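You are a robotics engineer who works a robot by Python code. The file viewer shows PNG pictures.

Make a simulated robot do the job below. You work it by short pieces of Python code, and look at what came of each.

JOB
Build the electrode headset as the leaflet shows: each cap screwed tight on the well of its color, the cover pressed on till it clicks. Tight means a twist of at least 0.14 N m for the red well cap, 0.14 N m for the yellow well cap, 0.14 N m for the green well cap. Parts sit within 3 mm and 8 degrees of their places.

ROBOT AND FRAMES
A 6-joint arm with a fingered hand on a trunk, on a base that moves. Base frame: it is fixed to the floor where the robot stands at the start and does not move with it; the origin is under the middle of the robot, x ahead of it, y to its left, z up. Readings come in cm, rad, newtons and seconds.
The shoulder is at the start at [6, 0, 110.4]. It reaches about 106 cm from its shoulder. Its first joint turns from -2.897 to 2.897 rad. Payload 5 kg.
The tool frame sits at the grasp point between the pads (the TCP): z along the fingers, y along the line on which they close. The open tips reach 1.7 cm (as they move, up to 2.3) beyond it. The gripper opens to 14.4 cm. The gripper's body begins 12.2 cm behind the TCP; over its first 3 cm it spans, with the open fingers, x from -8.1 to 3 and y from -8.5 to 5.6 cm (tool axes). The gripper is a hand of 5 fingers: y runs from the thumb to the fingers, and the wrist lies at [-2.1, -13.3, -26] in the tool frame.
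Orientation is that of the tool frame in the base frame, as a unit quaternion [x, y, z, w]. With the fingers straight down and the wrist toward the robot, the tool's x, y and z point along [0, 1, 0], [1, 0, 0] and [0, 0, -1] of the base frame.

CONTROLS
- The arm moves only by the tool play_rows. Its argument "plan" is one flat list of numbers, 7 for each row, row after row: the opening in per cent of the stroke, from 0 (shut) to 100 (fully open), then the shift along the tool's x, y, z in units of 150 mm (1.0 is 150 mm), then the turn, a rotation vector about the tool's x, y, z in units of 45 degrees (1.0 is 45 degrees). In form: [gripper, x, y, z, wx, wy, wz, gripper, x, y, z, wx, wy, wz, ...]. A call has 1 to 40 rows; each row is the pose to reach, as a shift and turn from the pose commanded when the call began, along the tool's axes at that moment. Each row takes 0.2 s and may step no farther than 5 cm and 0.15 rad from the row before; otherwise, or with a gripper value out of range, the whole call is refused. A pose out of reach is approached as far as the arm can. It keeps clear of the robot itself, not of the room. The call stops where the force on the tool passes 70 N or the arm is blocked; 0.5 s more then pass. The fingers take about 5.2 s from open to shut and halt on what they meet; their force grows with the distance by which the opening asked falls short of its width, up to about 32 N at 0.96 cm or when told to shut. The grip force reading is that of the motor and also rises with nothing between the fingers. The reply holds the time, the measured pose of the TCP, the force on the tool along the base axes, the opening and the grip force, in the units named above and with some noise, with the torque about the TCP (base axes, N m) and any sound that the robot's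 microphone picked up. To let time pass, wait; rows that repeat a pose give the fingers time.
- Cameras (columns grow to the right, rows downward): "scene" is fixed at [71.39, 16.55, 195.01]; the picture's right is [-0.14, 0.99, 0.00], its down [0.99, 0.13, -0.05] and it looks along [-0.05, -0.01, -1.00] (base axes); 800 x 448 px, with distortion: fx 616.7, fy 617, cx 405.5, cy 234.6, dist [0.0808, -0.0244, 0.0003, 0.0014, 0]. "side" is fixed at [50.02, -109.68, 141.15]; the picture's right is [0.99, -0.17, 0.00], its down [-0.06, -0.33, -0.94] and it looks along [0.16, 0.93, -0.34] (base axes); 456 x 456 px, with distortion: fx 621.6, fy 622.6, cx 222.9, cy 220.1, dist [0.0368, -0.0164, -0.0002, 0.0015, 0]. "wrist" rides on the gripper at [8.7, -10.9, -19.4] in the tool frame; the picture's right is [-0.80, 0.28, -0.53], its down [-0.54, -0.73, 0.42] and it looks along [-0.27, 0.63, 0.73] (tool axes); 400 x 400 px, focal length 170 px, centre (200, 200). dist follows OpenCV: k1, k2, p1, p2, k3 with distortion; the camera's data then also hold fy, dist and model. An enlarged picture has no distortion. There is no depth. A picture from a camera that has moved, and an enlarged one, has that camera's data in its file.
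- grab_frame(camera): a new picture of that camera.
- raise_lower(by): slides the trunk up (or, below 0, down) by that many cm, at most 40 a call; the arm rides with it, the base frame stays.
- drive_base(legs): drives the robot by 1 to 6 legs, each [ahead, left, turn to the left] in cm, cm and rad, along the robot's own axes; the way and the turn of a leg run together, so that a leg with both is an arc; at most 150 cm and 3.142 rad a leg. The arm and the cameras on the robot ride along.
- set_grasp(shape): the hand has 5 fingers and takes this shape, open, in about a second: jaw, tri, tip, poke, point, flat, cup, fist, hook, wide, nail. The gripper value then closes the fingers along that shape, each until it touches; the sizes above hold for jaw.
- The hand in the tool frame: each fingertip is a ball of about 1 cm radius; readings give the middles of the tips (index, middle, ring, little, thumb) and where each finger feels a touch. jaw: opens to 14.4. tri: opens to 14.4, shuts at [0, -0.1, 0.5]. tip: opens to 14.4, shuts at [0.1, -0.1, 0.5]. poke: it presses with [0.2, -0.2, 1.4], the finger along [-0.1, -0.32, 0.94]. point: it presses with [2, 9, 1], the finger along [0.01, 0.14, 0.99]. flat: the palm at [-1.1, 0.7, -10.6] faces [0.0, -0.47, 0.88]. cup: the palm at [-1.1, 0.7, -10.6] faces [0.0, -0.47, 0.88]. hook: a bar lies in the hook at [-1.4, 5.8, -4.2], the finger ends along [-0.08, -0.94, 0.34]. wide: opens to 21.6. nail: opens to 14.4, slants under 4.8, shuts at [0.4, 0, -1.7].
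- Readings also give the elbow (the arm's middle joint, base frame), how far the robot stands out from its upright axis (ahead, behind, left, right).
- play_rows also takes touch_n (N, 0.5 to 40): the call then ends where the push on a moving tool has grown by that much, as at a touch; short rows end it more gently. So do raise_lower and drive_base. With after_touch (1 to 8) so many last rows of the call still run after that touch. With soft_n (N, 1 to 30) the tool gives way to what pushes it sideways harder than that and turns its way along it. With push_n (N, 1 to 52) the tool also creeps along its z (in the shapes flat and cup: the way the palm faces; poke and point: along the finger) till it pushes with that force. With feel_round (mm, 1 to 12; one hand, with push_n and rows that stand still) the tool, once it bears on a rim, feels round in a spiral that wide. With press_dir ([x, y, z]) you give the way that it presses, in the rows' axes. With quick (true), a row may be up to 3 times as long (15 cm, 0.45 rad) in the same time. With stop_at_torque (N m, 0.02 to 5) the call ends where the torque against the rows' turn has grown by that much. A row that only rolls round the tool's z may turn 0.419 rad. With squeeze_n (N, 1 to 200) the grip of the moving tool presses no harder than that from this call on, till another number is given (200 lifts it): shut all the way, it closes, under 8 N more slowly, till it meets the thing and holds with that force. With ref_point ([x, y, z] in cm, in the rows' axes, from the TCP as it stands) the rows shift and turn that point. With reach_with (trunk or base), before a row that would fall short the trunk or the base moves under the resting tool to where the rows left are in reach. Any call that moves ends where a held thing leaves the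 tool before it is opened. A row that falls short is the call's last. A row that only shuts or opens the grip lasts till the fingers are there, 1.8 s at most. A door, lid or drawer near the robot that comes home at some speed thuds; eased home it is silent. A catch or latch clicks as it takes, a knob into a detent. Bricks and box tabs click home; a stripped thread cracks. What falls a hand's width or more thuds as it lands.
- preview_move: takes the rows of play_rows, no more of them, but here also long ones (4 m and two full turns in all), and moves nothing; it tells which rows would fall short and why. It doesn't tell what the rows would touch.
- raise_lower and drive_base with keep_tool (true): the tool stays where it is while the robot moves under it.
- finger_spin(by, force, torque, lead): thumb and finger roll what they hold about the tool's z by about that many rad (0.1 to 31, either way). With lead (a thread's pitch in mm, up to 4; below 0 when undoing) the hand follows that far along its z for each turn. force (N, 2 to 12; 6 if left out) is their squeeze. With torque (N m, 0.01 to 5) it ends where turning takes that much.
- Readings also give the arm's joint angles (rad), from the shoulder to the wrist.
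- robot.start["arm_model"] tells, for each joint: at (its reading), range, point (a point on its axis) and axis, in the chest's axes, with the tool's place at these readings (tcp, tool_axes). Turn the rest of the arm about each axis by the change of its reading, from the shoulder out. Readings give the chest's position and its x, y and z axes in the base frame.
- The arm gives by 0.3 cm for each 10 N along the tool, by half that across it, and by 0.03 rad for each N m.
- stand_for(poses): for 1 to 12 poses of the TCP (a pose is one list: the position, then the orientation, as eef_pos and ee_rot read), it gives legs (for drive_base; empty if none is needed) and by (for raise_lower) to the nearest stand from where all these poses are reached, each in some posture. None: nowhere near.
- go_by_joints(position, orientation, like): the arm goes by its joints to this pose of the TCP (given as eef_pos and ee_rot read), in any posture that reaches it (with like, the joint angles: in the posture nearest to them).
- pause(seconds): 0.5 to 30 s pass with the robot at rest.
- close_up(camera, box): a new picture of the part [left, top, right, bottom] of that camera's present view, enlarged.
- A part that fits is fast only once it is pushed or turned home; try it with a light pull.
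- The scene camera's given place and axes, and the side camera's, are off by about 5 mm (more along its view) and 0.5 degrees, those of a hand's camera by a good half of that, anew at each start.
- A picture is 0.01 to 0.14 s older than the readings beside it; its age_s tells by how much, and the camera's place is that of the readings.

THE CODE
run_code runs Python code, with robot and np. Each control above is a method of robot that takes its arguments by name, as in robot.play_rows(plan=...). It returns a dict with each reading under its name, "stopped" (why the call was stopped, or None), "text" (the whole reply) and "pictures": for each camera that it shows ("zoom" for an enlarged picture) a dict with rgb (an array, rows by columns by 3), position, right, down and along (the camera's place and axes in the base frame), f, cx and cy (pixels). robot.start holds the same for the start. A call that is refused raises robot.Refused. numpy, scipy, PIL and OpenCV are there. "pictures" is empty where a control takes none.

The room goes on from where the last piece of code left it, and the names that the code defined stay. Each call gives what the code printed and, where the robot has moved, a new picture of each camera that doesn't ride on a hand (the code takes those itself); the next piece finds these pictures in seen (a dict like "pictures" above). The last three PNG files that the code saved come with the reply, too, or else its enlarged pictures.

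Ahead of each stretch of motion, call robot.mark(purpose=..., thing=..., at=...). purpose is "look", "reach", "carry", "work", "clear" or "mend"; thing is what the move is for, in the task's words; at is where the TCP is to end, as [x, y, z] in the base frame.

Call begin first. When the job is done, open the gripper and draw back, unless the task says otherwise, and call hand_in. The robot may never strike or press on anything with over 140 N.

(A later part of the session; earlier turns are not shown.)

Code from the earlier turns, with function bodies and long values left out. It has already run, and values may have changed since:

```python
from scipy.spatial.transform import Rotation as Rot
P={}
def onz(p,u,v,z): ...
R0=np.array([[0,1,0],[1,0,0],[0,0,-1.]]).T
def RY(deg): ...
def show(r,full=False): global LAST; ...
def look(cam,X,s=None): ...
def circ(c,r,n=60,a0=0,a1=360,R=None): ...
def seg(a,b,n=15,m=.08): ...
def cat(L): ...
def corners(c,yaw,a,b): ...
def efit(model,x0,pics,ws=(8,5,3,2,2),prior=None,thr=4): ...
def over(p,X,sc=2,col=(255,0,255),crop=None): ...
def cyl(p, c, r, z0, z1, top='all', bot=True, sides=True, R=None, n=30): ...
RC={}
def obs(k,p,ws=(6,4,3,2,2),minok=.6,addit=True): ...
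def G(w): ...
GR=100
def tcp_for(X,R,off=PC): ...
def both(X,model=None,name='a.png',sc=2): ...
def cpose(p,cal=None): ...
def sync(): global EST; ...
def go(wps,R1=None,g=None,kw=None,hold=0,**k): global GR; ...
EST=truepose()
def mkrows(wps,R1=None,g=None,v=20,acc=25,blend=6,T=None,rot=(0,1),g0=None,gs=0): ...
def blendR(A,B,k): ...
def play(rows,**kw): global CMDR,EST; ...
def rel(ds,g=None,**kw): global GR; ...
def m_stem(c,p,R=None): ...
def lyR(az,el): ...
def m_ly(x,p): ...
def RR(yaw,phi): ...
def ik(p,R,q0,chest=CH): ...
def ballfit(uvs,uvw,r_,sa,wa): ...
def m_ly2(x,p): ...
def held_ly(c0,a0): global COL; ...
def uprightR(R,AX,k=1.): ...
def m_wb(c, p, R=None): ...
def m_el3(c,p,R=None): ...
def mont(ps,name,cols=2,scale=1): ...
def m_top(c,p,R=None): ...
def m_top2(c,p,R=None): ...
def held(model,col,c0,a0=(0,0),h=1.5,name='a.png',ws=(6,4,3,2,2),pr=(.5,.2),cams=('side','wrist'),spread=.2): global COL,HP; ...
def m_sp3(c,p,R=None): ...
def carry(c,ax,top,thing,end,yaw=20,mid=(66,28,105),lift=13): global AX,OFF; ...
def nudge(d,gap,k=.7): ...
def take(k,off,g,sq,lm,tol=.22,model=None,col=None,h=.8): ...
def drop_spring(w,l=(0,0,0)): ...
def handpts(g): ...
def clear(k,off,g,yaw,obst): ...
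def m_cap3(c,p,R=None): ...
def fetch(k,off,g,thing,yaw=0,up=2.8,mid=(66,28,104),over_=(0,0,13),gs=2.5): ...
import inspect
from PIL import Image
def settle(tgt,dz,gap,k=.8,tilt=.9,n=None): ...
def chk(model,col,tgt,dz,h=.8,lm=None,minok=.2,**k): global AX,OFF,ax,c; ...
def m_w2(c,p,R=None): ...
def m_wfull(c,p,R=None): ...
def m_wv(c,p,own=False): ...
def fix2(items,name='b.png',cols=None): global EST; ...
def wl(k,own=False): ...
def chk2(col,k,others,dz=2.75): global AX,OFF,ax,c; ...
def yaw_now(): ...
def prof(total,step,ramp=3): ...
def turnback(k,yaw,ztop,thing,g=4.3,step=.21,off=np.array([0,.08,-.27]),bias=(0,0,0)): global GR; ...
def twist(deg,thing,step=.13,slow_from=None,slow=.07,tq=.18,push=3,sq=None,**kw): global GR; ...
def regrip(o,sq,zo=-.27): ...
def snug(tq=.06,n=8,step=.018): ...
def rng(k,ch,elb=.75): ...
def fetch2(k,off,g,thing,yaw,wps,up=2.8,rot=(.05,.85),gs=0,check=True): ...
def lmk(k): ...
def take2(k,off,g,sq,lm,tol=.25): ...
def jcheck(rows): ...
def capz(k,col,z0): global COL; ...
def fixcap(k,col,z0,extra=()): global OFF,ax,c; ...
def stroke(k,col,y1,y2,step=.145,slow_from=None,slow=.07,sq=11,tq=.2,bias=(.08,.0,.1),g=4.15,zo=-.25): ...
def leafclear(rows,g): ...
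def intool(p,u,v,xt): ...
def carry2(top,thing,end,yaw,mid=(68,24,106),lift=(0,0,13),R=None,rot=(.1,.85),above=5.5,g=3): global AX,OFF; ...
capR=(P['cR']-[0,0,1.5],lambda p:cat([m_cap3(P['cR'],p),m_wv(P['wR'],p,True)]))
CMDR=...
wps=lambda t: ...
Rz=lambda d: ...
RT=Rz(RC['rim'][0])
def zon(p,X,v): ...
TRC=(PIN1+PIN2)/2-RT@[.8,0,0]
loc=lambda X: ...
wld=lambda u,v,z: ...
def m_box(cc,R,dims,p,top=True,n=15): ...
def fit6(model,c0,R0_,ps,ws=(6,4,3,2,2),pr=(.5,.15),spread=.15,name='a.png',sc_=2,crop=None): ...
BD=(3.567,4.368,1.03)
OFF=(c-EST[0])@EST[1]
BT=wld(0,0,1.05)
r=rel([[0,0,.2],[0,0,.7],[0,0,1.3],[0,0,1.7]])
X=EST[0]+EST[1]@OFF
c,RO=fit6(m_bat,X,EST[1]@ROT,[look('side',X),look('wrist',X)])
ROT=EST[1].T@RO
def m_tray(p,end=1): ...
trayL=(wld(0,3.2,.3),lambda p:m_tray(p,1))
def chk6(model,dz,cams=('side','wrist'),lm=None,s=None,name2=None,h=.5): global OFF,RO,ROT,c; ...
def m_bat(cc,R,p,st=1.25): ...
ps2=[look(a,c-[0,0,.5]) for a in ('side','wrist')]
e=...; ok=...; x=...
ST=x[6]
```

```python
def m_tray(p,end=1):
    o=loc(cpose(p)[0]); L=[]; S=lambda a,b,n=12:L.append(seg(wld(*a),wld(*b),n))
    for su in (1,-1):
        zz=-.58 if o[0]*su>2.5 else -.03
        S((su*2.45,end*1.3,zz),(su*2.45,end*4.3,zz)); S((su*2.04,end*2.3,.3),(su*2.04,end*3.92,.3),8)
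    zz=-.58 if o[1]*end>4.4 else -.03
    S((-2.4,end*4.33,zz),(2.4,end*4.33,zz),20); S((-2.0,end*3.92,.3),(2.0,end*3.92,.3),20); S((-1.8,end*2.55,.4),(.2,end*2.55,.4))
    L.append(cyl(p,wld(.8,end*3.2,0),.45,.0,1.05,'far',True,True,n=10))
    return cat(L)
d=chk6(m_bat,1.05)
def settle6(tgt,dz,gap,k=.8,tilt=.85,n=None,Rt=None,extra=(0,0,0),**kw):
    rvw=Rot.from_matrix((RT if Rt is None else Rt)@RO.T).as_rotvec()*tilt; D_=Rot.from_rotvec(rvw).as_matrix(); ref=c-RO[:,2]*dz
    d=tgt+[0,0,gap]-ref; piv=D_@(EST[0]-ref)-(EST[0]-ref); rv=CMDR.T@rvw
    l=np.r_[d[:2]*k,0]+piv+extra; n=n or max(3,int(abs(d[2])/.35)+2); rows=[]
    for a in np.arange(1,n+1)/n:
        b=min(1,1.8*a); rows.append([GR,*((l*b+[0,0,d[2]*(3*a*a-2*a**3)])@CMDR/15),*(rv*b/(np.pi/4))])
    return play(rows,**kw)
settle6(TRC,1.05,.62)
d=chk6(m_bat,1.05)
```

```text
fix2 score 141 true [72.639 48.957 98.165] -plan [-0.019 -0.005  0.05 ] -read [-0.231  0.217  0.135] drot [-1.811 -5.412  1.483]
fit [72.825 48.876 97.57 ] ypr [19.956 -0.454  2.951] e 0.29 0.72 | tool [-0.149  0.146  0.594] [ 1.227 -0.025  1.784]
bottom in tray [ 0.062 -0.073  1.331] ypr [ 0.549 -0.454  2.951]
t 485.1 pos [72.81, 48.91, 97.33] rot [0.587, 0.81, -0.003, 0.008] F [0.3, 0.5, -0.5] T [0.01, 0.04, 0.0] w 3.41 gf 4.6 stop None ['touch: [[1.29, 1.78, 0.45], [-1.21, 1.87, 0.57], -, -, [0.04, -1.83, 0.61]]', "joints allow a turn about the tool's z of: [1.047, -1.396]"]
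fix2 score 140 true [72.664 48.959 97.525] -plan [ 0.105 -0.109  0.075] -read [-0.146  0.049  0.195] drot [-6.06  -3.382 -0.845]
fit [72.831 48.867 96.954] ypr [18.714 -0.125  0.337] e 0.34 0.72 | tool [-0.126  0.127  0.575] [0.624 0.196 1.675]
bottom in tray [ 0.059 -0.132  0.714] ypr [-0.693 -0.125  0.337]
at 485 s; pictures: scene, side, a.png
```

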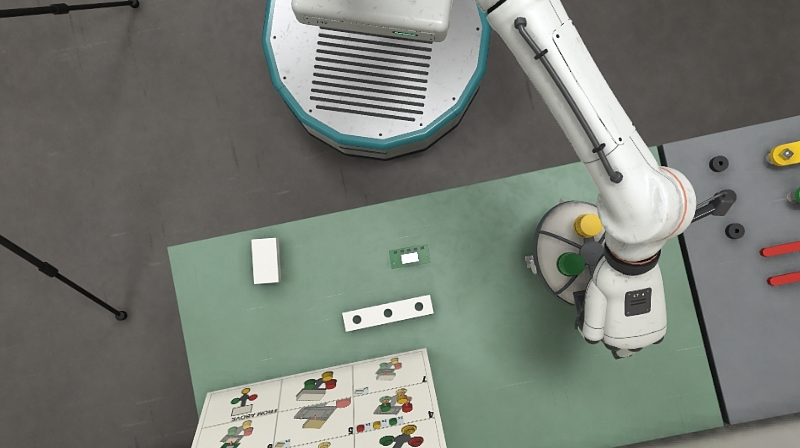

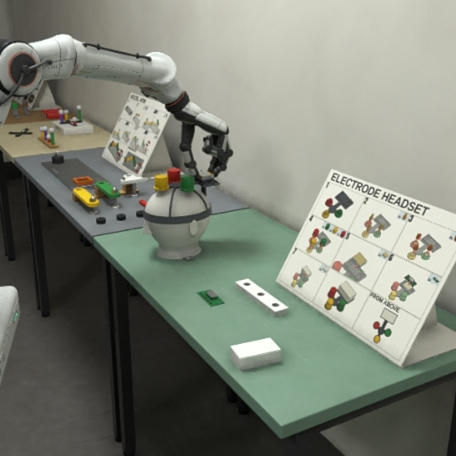

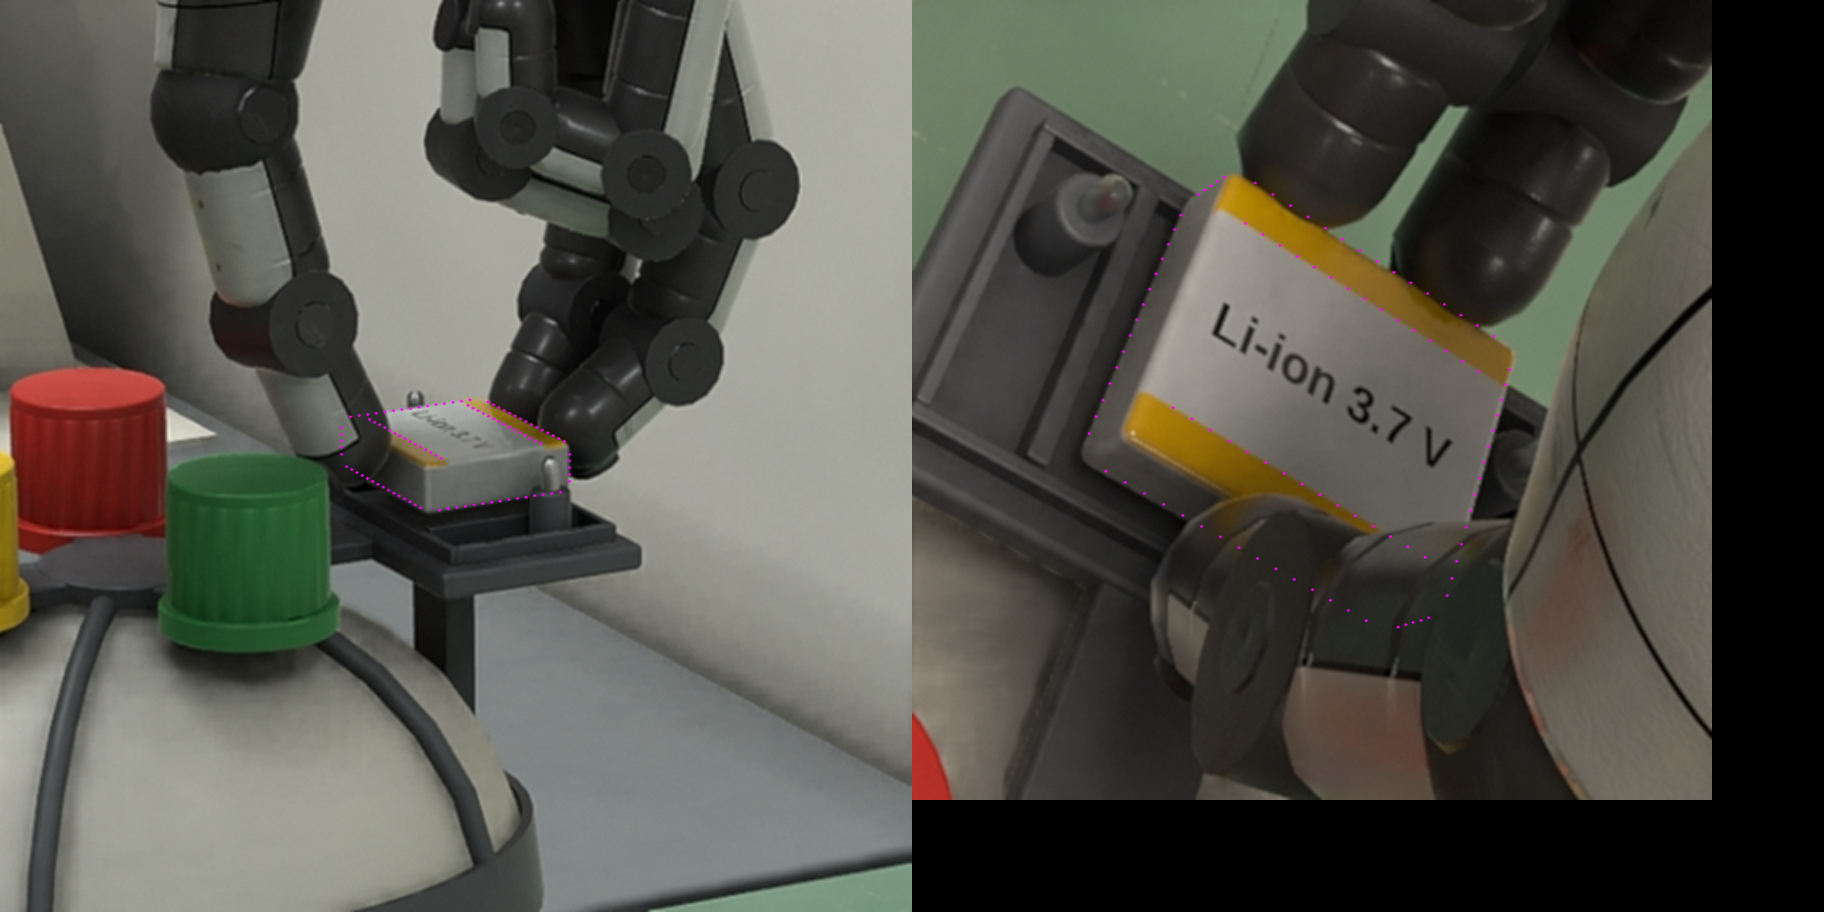

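```python
def m_tray(p,end=1,plate=True):
    o=loc(cpose(p)[0]); L=[]; S=lambda a,b,n=12:L.append(seg(wld(*a),wld(*b),n))
    def bev(h,half,near):   # silhouette of a plate edge rounded by 0.1
        dv=np.array([half-h if near else half+abs(h),-o[2]]); dv=np.array([half-h,-o[2]]); dv/=np.linalg.norm(dv); n_=np.array([-dv[1],dv[0]])
        return np.array([half-.1,-.5 if n_[1]<0 else -.1])+.09*n_
    for su in (1,-1):
        a,z=bev(o[0]*su,2.48,1)
        if plate: S((su*a,end*1.3,z),(su*a,end*4.2,z))
        if o[0]*su>2.1: S((su*2.04,end*1.0,.29),(su*2.04,end*3.92,.29),14)
        else: S((su*1.88,end*2.6,.29),(su*1.88,end*3.7,.29),8)
    a,z=bev(o[1]*end,4.35,1)
    if plate: S((-2.3,end*a,z),(2.3,end*a,z),20)
    S((-2.0,end*3.92,.29),(2.0,end*3.92,.29),20); S((-1.8,end*2.56,.39),(.3,end*2.56,.39),16)
    L.append(cyl(p,wld(.8,end*3.2,0),.445,.0,1.03,None,True,True,n=12))
    return cat(L)
fix2([trayL,capR],name=None)
d=chk6(m_bat,1.05)
q=look('wrist',wld(0,2.2,.6),s=72)
mont([over(q,np.vstack([m_bat(c,RO,q)[0],m_tray(q,1)[0]]),4)],'a.png',1)
```

```text
fix2 score 152 true [72.68  48.962 97.477] -plan [ 0.016  0.002 -0.048] -read [-0.13   0.052  0.147] drot [-2.766  0.226  0.549]
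fix2 score 156 true [72.679 48.963 97.48 ] -plan [-0.001  0.001  0.004] -read [-0.131  0.053  0.15 ] drot [-3.135  0.341  0.382]
fit [72.816 48.878 96.959] ypr [18.883  0.182  0.323] e 0.29 0.71 | tool [-0.113  0.102  0.524] [0.727 0.353 1.433]
bottom in tray [ 0.044 -0.117  0.719] ypr [-0.524  0.182  0.323]
at 485 s; pictures: a.png
```

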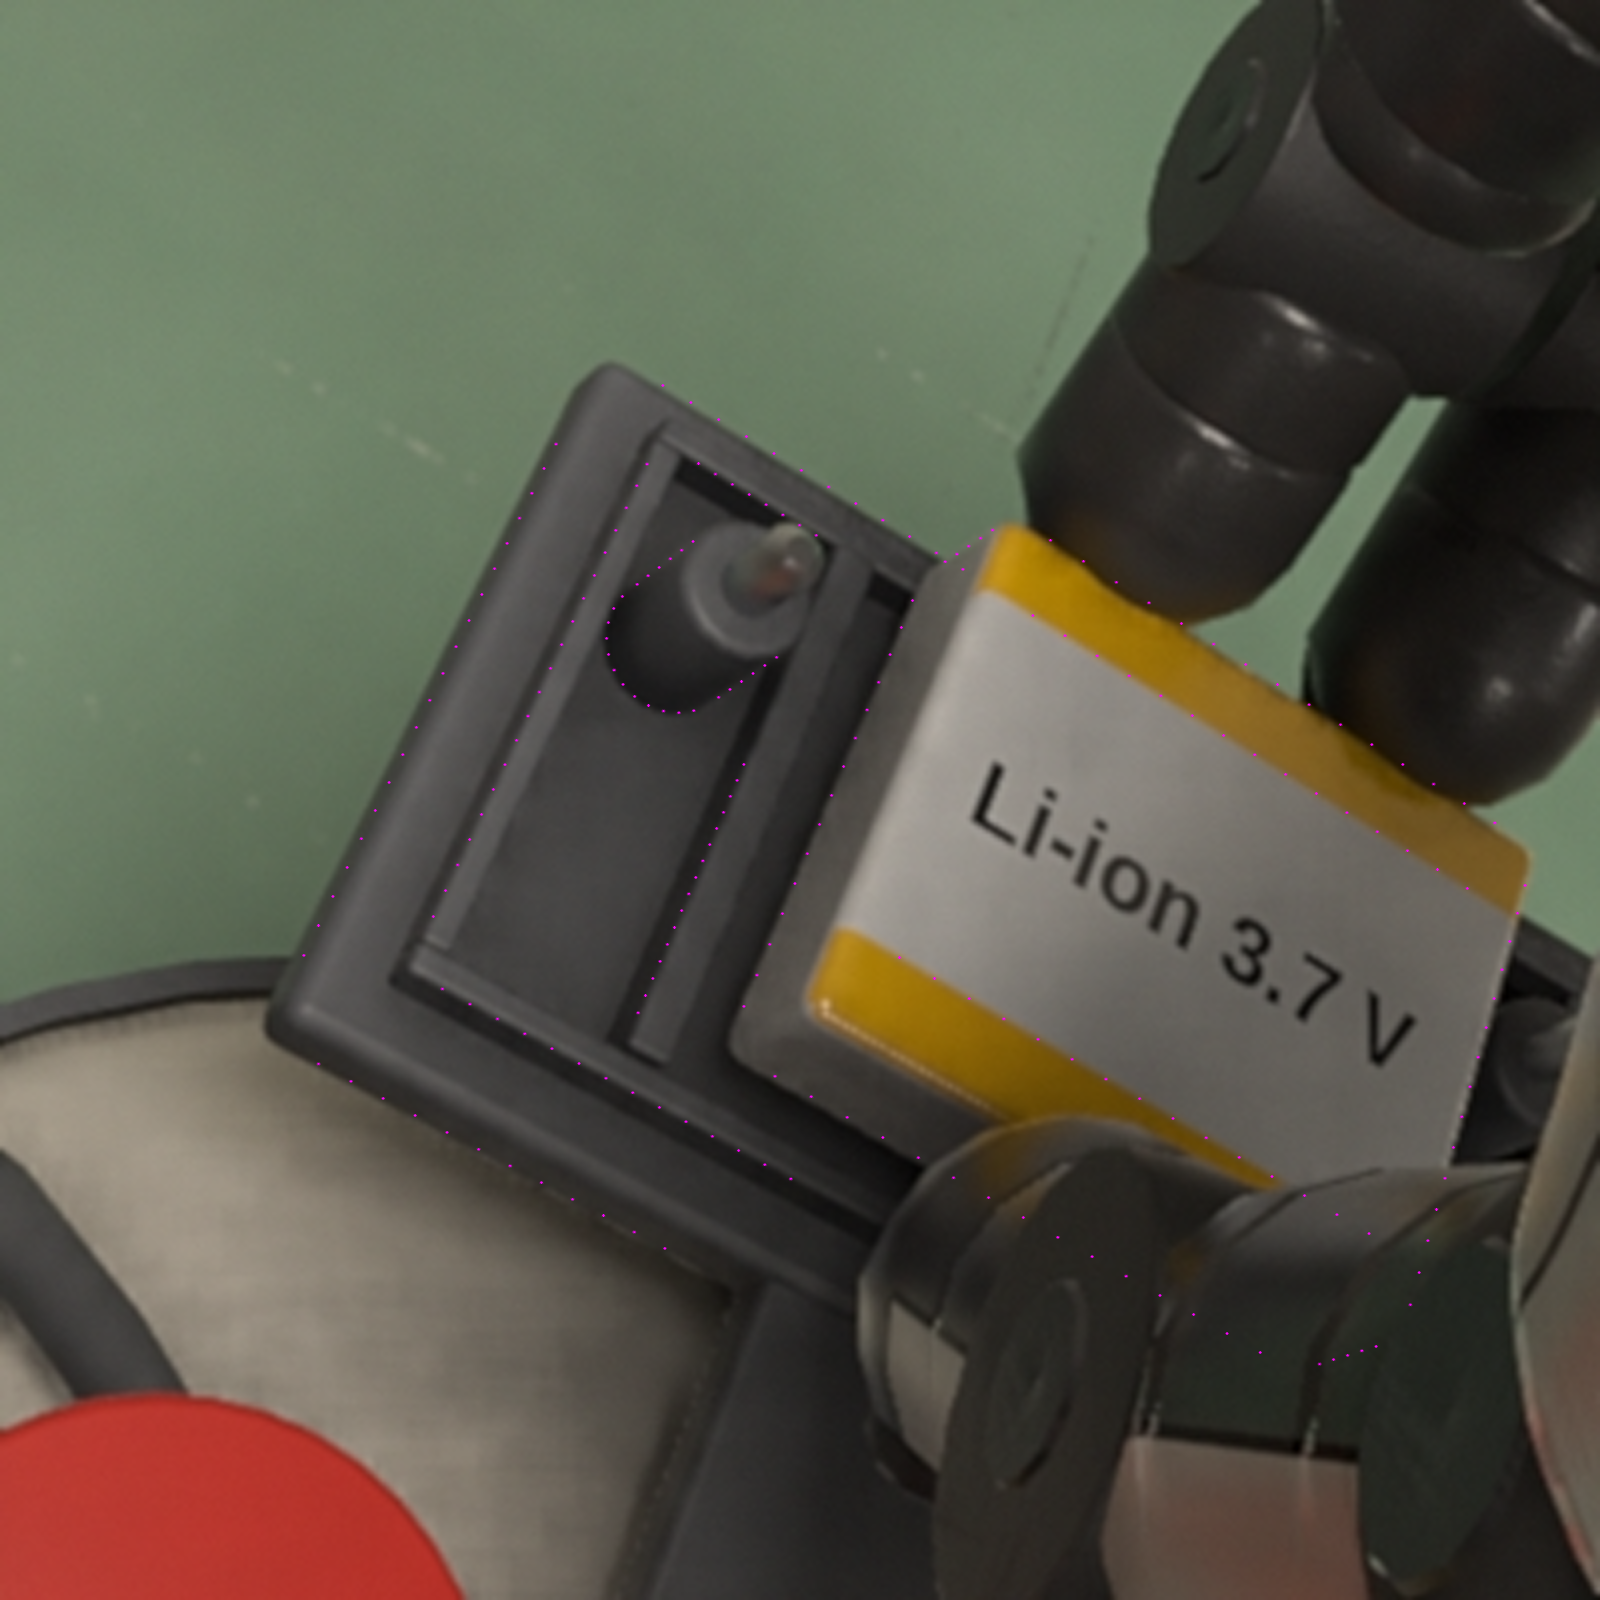

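```python
def down6(s,zs,yaw=0,**kw):
    rv=CMDR.T@np.array([0,0,np.radians(yaw)]); rows=[]
    for i,z in enumerate(zs):
        b=min(1,(i+1)/2); rows.append([GR,*((np.r_[s[:2]*b,-z])@CMDR/15),*(rv*b/(np.pi/4))])
    return play(rows,**kw)
r=down6(d*.9,[.03,.1,.22,.35,.48,.6,.72,.82],yaw=.3,touch_n=2)
d=chk6(m_bat,1.05)
```

```text
t 487.5 pos [72.87, 48.91, 96.79] rot [0.583, 0.813, -0.004, 0.008] F [-0.2, 0.7, 2.1] T [0.0, 0.02, 0.03] w 3.39 gf 4.3 stop stopped in row 8: the force on the tool changed by as much as was asked; the commanded pose now lies on the row's line, as far along as the tool got ['touch: [[1.15, 1.82, 0.5], [-1.28, 1.82, 0.59], -, -, [0.16, -1.81, 0.64]]', "joints allow a turn about the tool's z of: [1.047, -1.396]", "stopped in row 8: the force on the tool changed by as much as was asked; the commanded pose now lies on the row's line, as far along as the tool got"]
fix2 score 150 true [72.693 49.034 96.748] -plan [-0.123 -0.018  0.028] -read [-0.177  0.124 -0.042] drot [-4.206 -1.764 -0.141]
fit [72.82  48.976 96.263] ypr [18.991  0.889 -0.546] e 0.24 0.65 | tool [-0.085  0.1    0.487] [0.309 1.063 0.728]
bottom in tray [ 0.067 -0.041  0.024] ypr [-0.416  0.889 -0.546]
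at 487 s; pictures: scene, side, a.png
```

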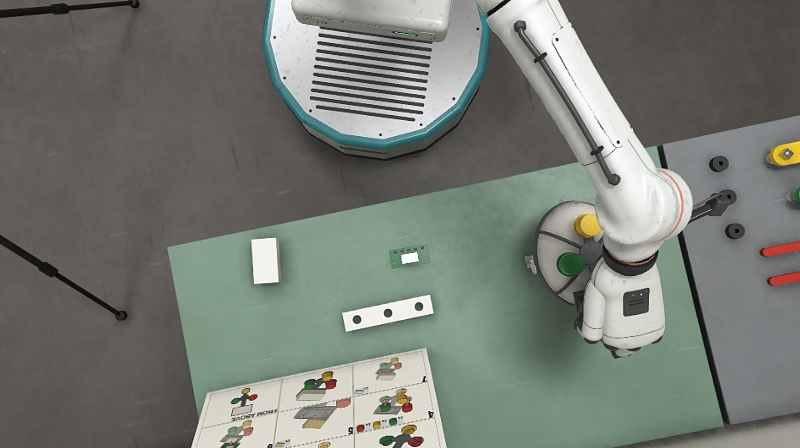

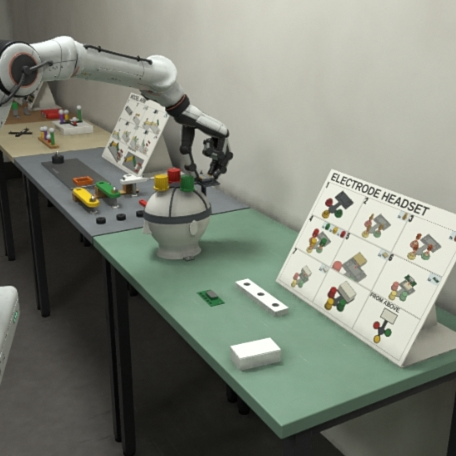

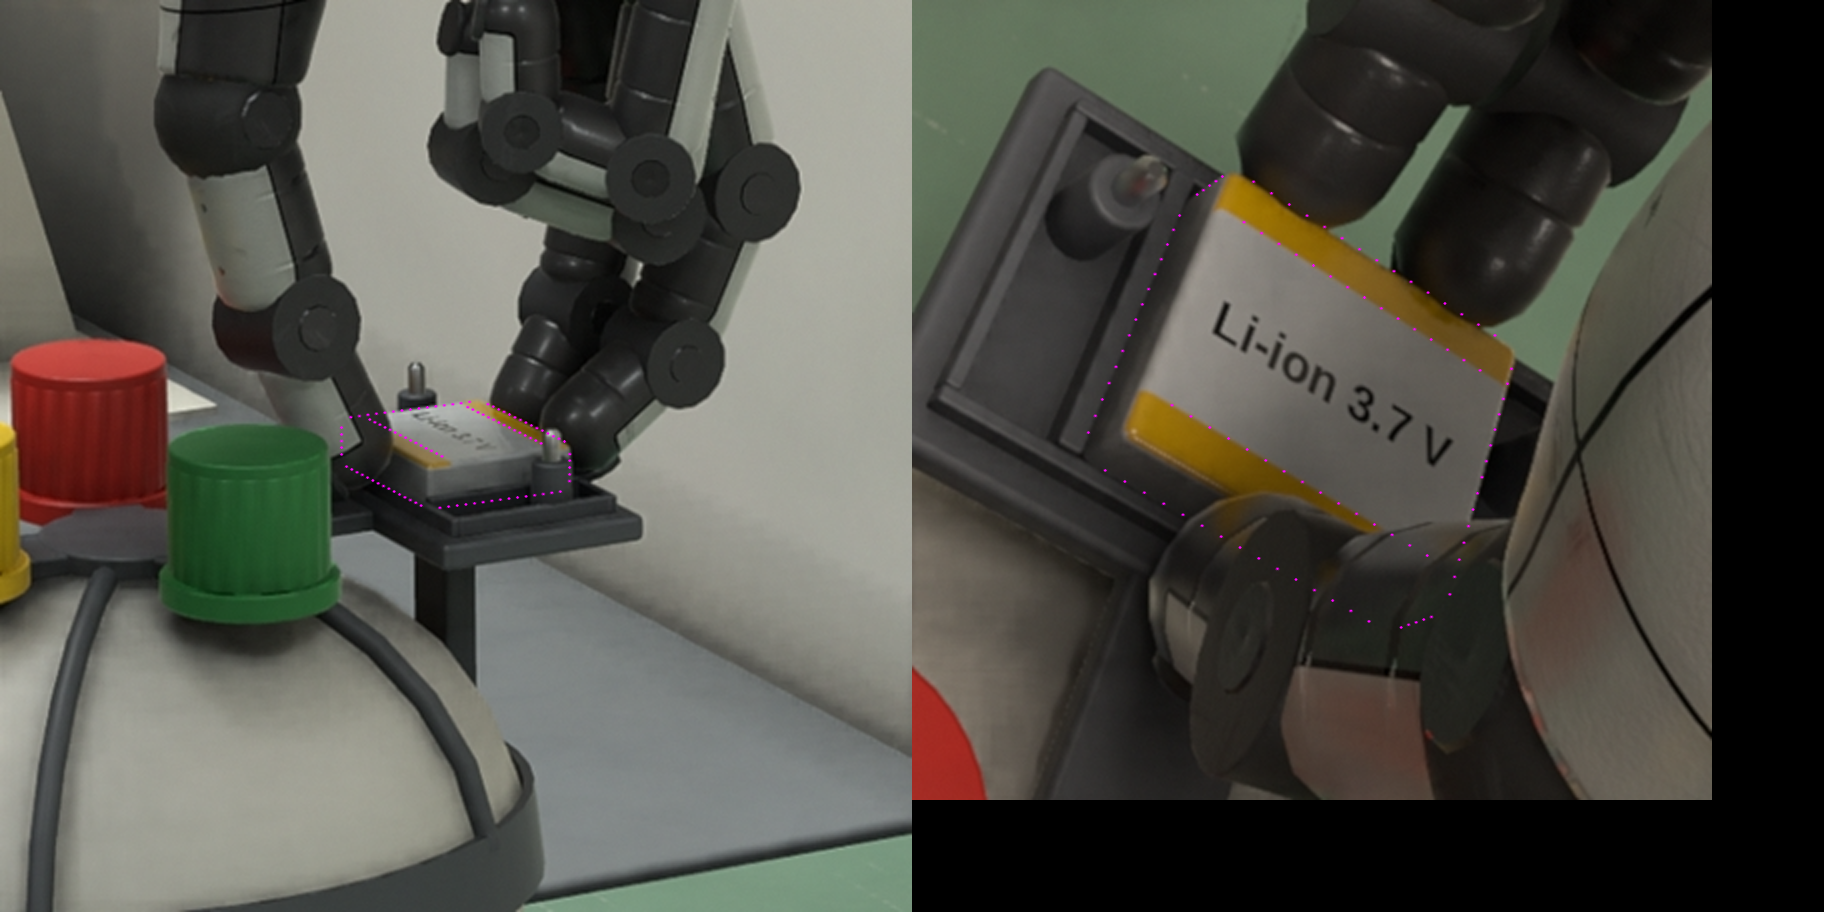

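```python
BS=look('side',P['board']); BC=look('scene',P['board'])
print(obs('board',BS,addit=False),obs('shield',BS,addit=False),obs('shield',BC,addit=False))
Image.fromarray(BS['rgb']).crop((128,158,328,288)).resize((1600,1040),Image.BICUBIC).save('a.png')
Image.fromarray(BC['rgb']).crop((250,124,550,324)).resize((1500,1000),Image.BICUBIC).save('b.png')
```

```text
('board', 'side', [0.05, 0.0], 0.1, 0.75, True) ('shield', 'side', [-0.06, -0.03], 0.56, 0.92, True) ('shield', 'scene', [-0.0, -0.0], 0.15, 1.0, True)
at 487 s; pictures: a.png, b.png
```

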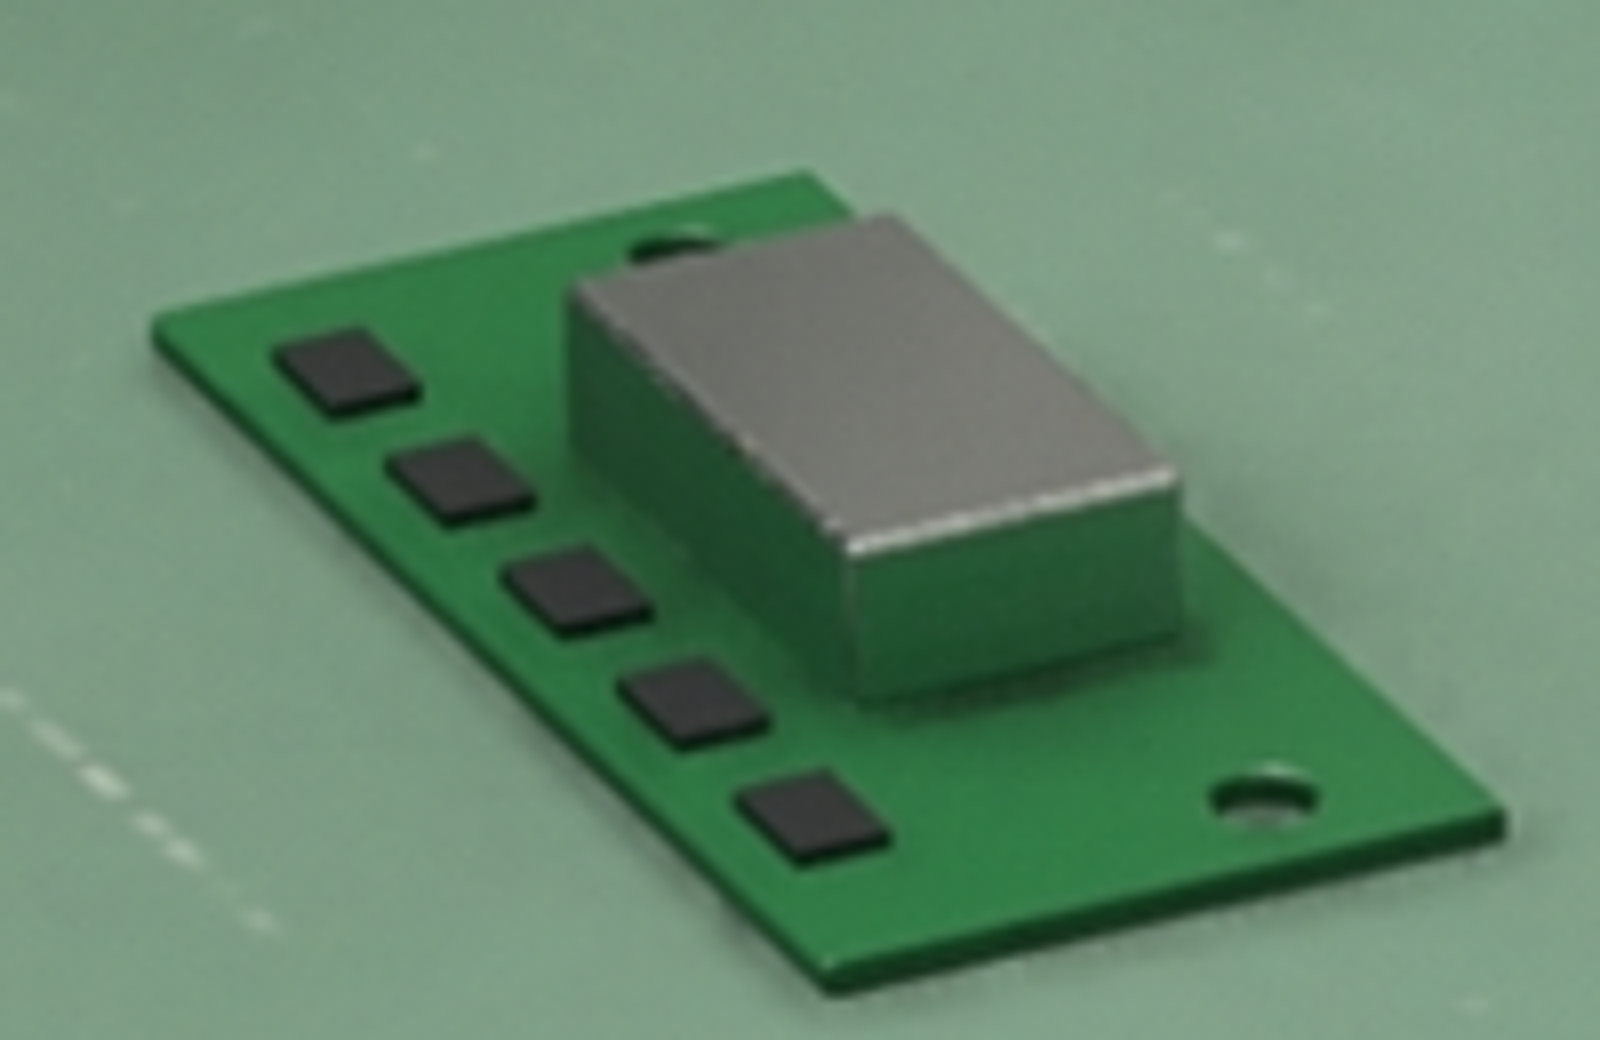

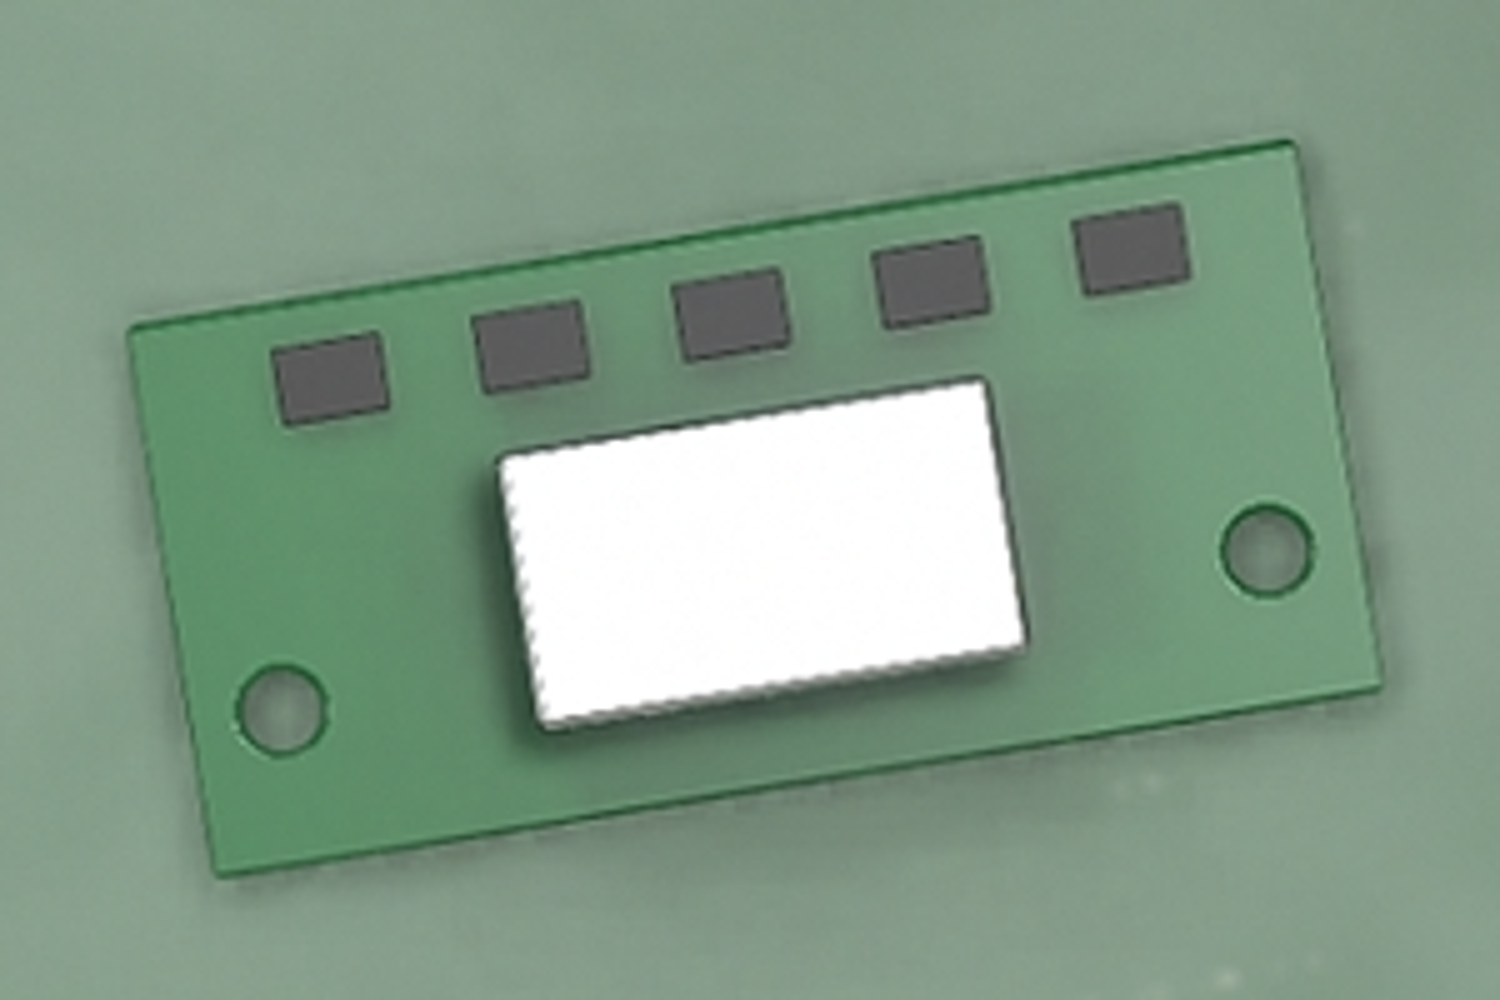

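```python
RB=Rz(16.757); lb=lambda X:(X-P['board'])@RB; zb=P['board'][2]
for nm,u,v,z in [('h1',282,710,0),('h2',1267,551,0),('ch a',671,285,.1),('ch b',792,345,.1),('ch5 a',1071,220,.1),('ch5 b',1192,281,.1),('s1',494,453,.9),('s2',1033,652,.9),('c1',126,325,0),('c2',1384,690,0)]:
    print(nm,lb(onz(BC,250+u/5,124+v/5,zb+z)))
cb=corners(P['board'],*RC['board']); cs=corners(P['shield'],*RC['shield'])
print('board z',zon(BS,cb[3],158+966/8),zon(BS,cb[3],158+1000/8),'shield z',zon(BS,cs[3],158+548/8),zon(BS,cs[3],158+708/8))
off=np.array([0,.1,.6]); t=tcp_for(P['shield'],RY(16.5),off); p0=EST[0].copy()
wps=lambda t:[p0+[0,0,7.5],(71,24,104)]
rows=mkrows([np.array(w,float) for w in wps(t)]+[t+[0,0,12.2]],RY(16.5),G(3.1),v=24,acc=28,blend=10,rot=(.1,.85)); o=jcheck(rows); lc=leafclear(rows,4.4); print(lc)
print((p0+rows[:,1:4]@CMDR.T*15).round(1))
```

```text
h1 [ 0.859 -3.181  0.   ]
h2 [0.846 3.206 0.   ]
ch a [-1.433 -0.295  0.1  ]
ch b [-0.932  0.409  0.1  ]
ch5 a [-1.442  2.299  0.1  ]
ch5 b [-0.934  3.002  0.1  ]
s1 [-0.534 -1.578  0.9  ]
s2 [1.252 1.605 0.9  ]
c1 [-1.732 -3.784  0.   ]
c2 [1.842 3.804 0.   ]
board z 76.35517844779623 76.1782800492181 shield z 77.21518298067406 76.3730679676353
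{'n': 14, 'q6min': np.float64(0.41), 'elbmin': np.float64(1.18), 'step': array([0.07, 0.1 , 0.  , 0.12, 0.08, 0.11, 0.07]), 'err': np.float64(0.0)}
8.317376019332402
[[ 72.7  49.   97.3]
 [ 72.7  49.   98.8]
 [ 72.7  48.4 101.2]
 [ 72.5  45.6 103.3]
 [ 72.2  41.3 104.1]
 [ 71.9  36.7 104.1]
 [ 71.5  32.2 104. ]
 [ 71.2  27.8 103. ]
 [ 70.8  23.9 100.6]
 [ 70.3  21.   97.3]
 [ 70.   19.3  94.1]
 [ 69.8  18.3  91.8]
 [ 69.7  17.6  90.5]
 [ 69.6  17.4  90. ]]
at 487 s; pictures: none, as the robot has not moved
```

```python
BC0=P['board']+RB@[.055,.011,0]; BC0[2]=76.34
SH0=BC0+RB@[.303,0,.9]
def m_board(cc,R,p):
    # cc: centre of the board's top face
    L=[m_box(cc,R,(3.59,7.59,.16),p,top=False,n=20)]
    for s_ in (1,-1): L.append(circ(cc+R@[.8,s_*3.2,-.01],.285,16,R=R))
    for k in range(-2,3): L.append(m_box(cc+R@[-1.24,.045+1.298*k,.1],R,(.5,.7,.1+1e-4*k),p,top=False,n=3))
    o=(cpose(p)[0]-cc)@R; vis=p.setdefault('bv',(np.sign(o[0]-.3),np.sign(o[1])))
    L.append(seg(cc+R@[.303-vis[0]*.88,-1.55,.89],cc+R@[.303-vis[0]*.88,1.55,.89],12)); L.append(seg(cc+R@[-.55,-vis[1]*1.58,.89],cc+R@[1.15,-vis[1]*1.58,.89],10))
    return cat(L)
robot.mark(purpose='clear',thing='battery',at=(p0+[0,0,6]).tolist())
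rel([[0,0,.03]],G(4.4)) if False else rel([[0,0,0]],G(4.4))
t=tcp_for(SH0,RY(16.5),np.array([0,.1,.55]))
robot.mark(purpose='reach',thing='board',at=t.tolist())
go([p0+[0,0,7.5],np.array([71,24,104.]),t+[0,0,11.9]],RY(16.5),G(3.2),v=24,acc=28,blend=10,rot=(.1,.85),g0=GR,gs=5)
show(robot.raise_lower(by=-10)); sync(); CH=np.array(LAST['chest position'])
brd=lambda e:(BC0+RB@[0,e*1.8,0],lambda p:m_board(BC0,RB,p))
fix2([brd(1),brd(-1)],name='b.png'); print('in tool',(SH0-EST[0])@EST[1],LAST['fingertips'],Rot.from_matrix(EST[1]@R0.T).as_euler('ZYX',degrees=True))
both(SH0,lambda p:m_board(BC0,RB,p));
```

```text
t 488.6 pos [72.71, 48.97, 96.67] rot [0.583, 0.812, -0.004, 0.008] F [-0.6, 0.1, 0.3] T [0.05, -0.03, 0.0] w 4.31 gf 0.0 stop None ['mean force: [0.04, 0.01, 0.73]', "joints allow a turn about the tool's z of: [1.047, -1.396]"]
t 491.9 pos [69.43, 17.47, 89.7] rot [0.598, 0.801, 0.002, -0.001] F [0.0, 1.0, 0.0] T [0.01, 0.02, 0.0] w 3.35 gf 0.0 stop None ["joints allow a turn about the tool's z of: [0.0, 0.0]"]
t 493.7 pos [69.45, 17.33, 79.79] rot [0.598, 0.801, 0.001, -0.001] F [-0.8, -0.1, -0.1] T [-0.02, -0.01, 0.01] w 3.35 gf 0.0 stop None []
fix2 score 207 true [69.368 17.555 79.91 ] -plan [-0.124  0.139  0.146] -read [-0.082  0.225  0.12 ] drot [-0.16  -0.868 -0.929]
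in tool [-0.225  0.287  2.67 ] [[1.23, 2.58, 0.49], [-1.2, 2.62, 0.46], [-3.63, -1.05, -7.8], [-5.24, -1.23, -8.74], [0.06, -2.83, 0.45]] [16.459 -0.068  0.138]
at 494 s; pictures: scene, side, b.png, a.png
```

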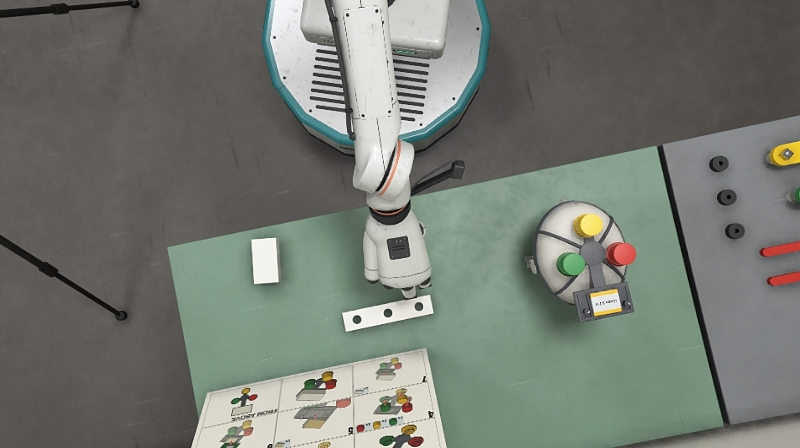

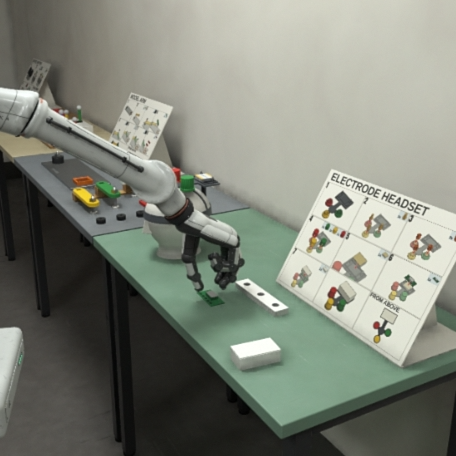

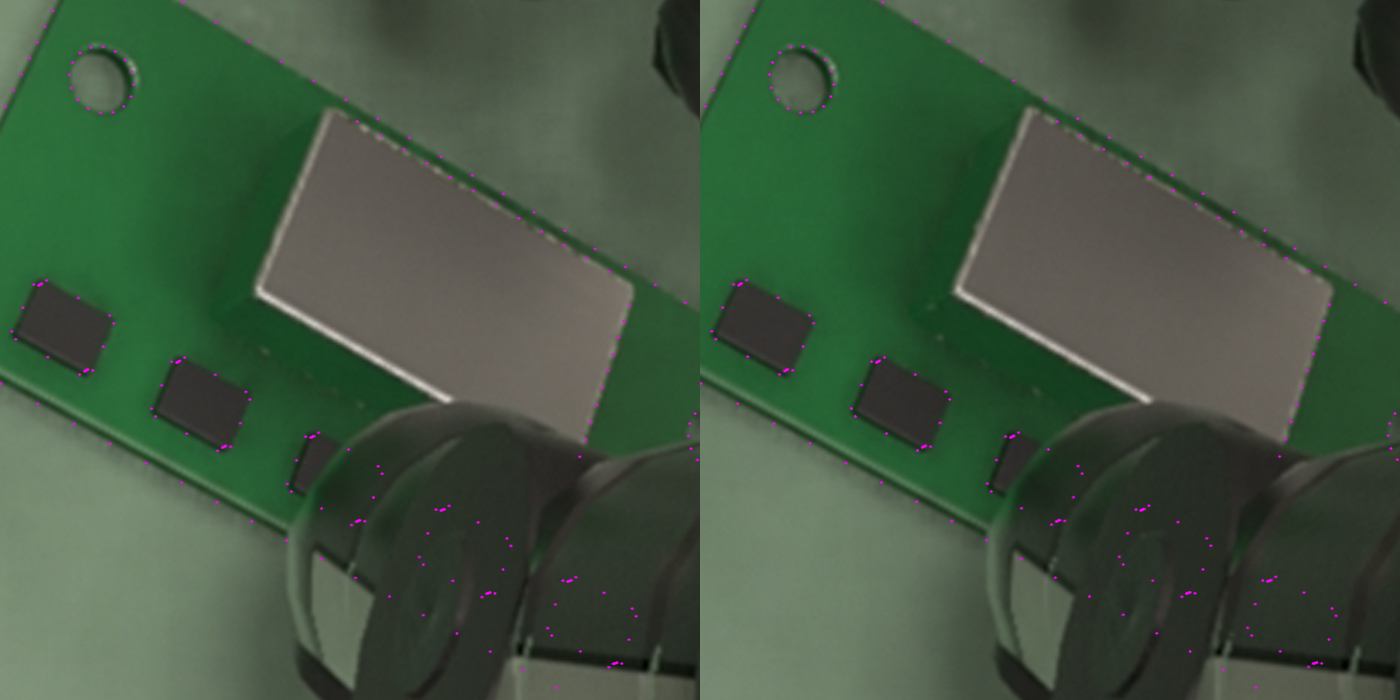

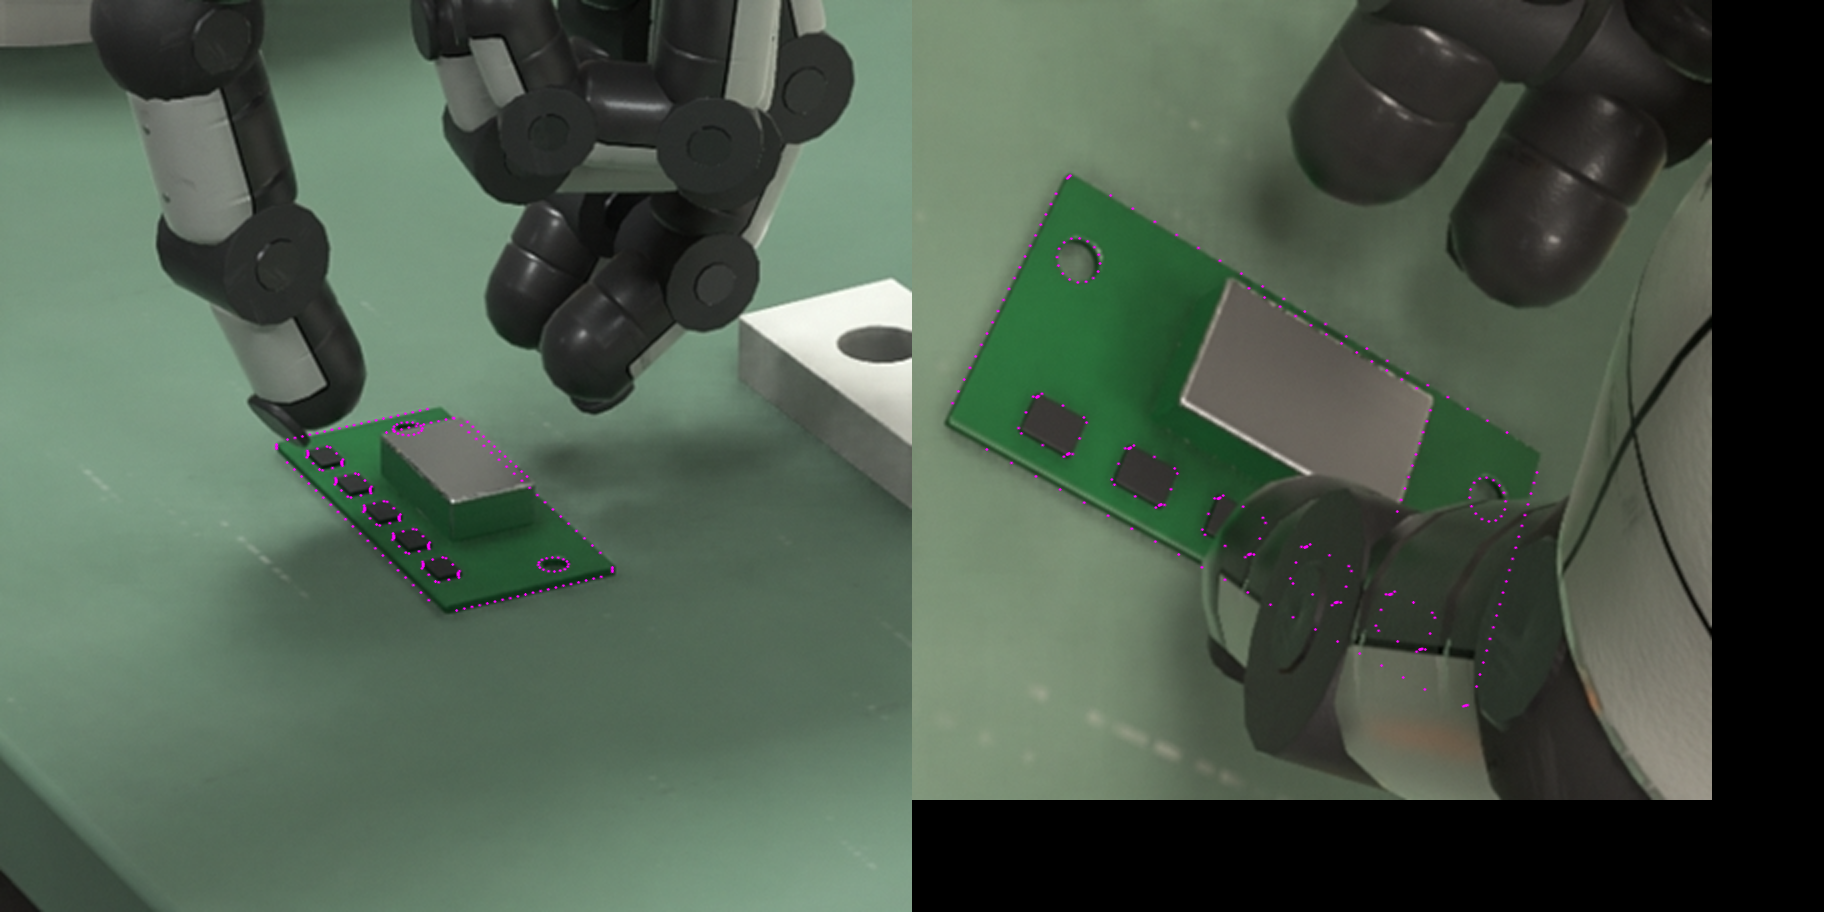

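```python
cb_,Rb_=fit6(m_bat,wld(0,0,1.05),RT,[look('side',TRC),look('scene',TRC)],name='b.png'); print('battery in tray',loc(cb_))
d=tcp_for(SH0,EST[1],np.array([0,.1,.55]))-EST[0]; l=np.r_[d[:2]*.85,0]
zs=[.15,.5,.95,1.35,1.65,1.85,1.98,2.09,2.2,2.31,2.42]
r=rel([l*min(1,(i+1)/3)-[0,0,z] for i,z in enumerate(zs)],[G(3.2)]*2+[G(2.6)]*9,touch_n=2)
fix2([brd(1)],name=None); print('in tool',(SH0-EST[0])@EST[1],LAST['fingertips'])
ps2=[look(a,SH0-[0,0,.3]) for a in ('side','wrist')]; mont([over(p,m_board(BC0,RB,p)[0],s_,crop=900) for p,s_ in zip(ps2,(4,3))],'a.png',2)
```

```text
fit [72.739 48.916 96.271] ypr [18.716  0.804 -0.371] e 0.33 0.88 | tool [ 29.16   12.137 -16.277] [ 2.255  0.878 -0.505]
battery in tray [-0.013 -0.061  1.081]
t 496.0 pos [69.66, 17.25, 77.73] rot [0.599, 0.801, 0.0, -0.003] F [0.3, -1.0, 0.9] T [0.03, 0.0, 0.03] w 2.59 gf 0.1 stop stopped in row 9: the force on the tool changed by as much as was asked; the commanded pose now lies on the row's line, as far along as the tool got ["joints allow a turn about the tool's z of: [0.0, 0.0]", "stopped in row 9: the force on the tool changed by as much as was asked; the commanded pose now lies on the row's line, as far along as the tool got"]
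fix2 score 97 true [69.569 17.462 77.763] -plan [-0.085  0.132  0.069] -read [-0.091  0.212  0.033] drot [-1.245 -5.183  0.124]
in tool [-0.073  0.124  0.523] [[1.28, 2.27, 0.63], [-1.2, 2.26, 0.62], [-3.47, -1.02, -7.95], [-5.24, -1.23, -8.74], [0.06, -2.34, 0.38]]
at 496 s; pictures: scene, side, b.png, a.png
```

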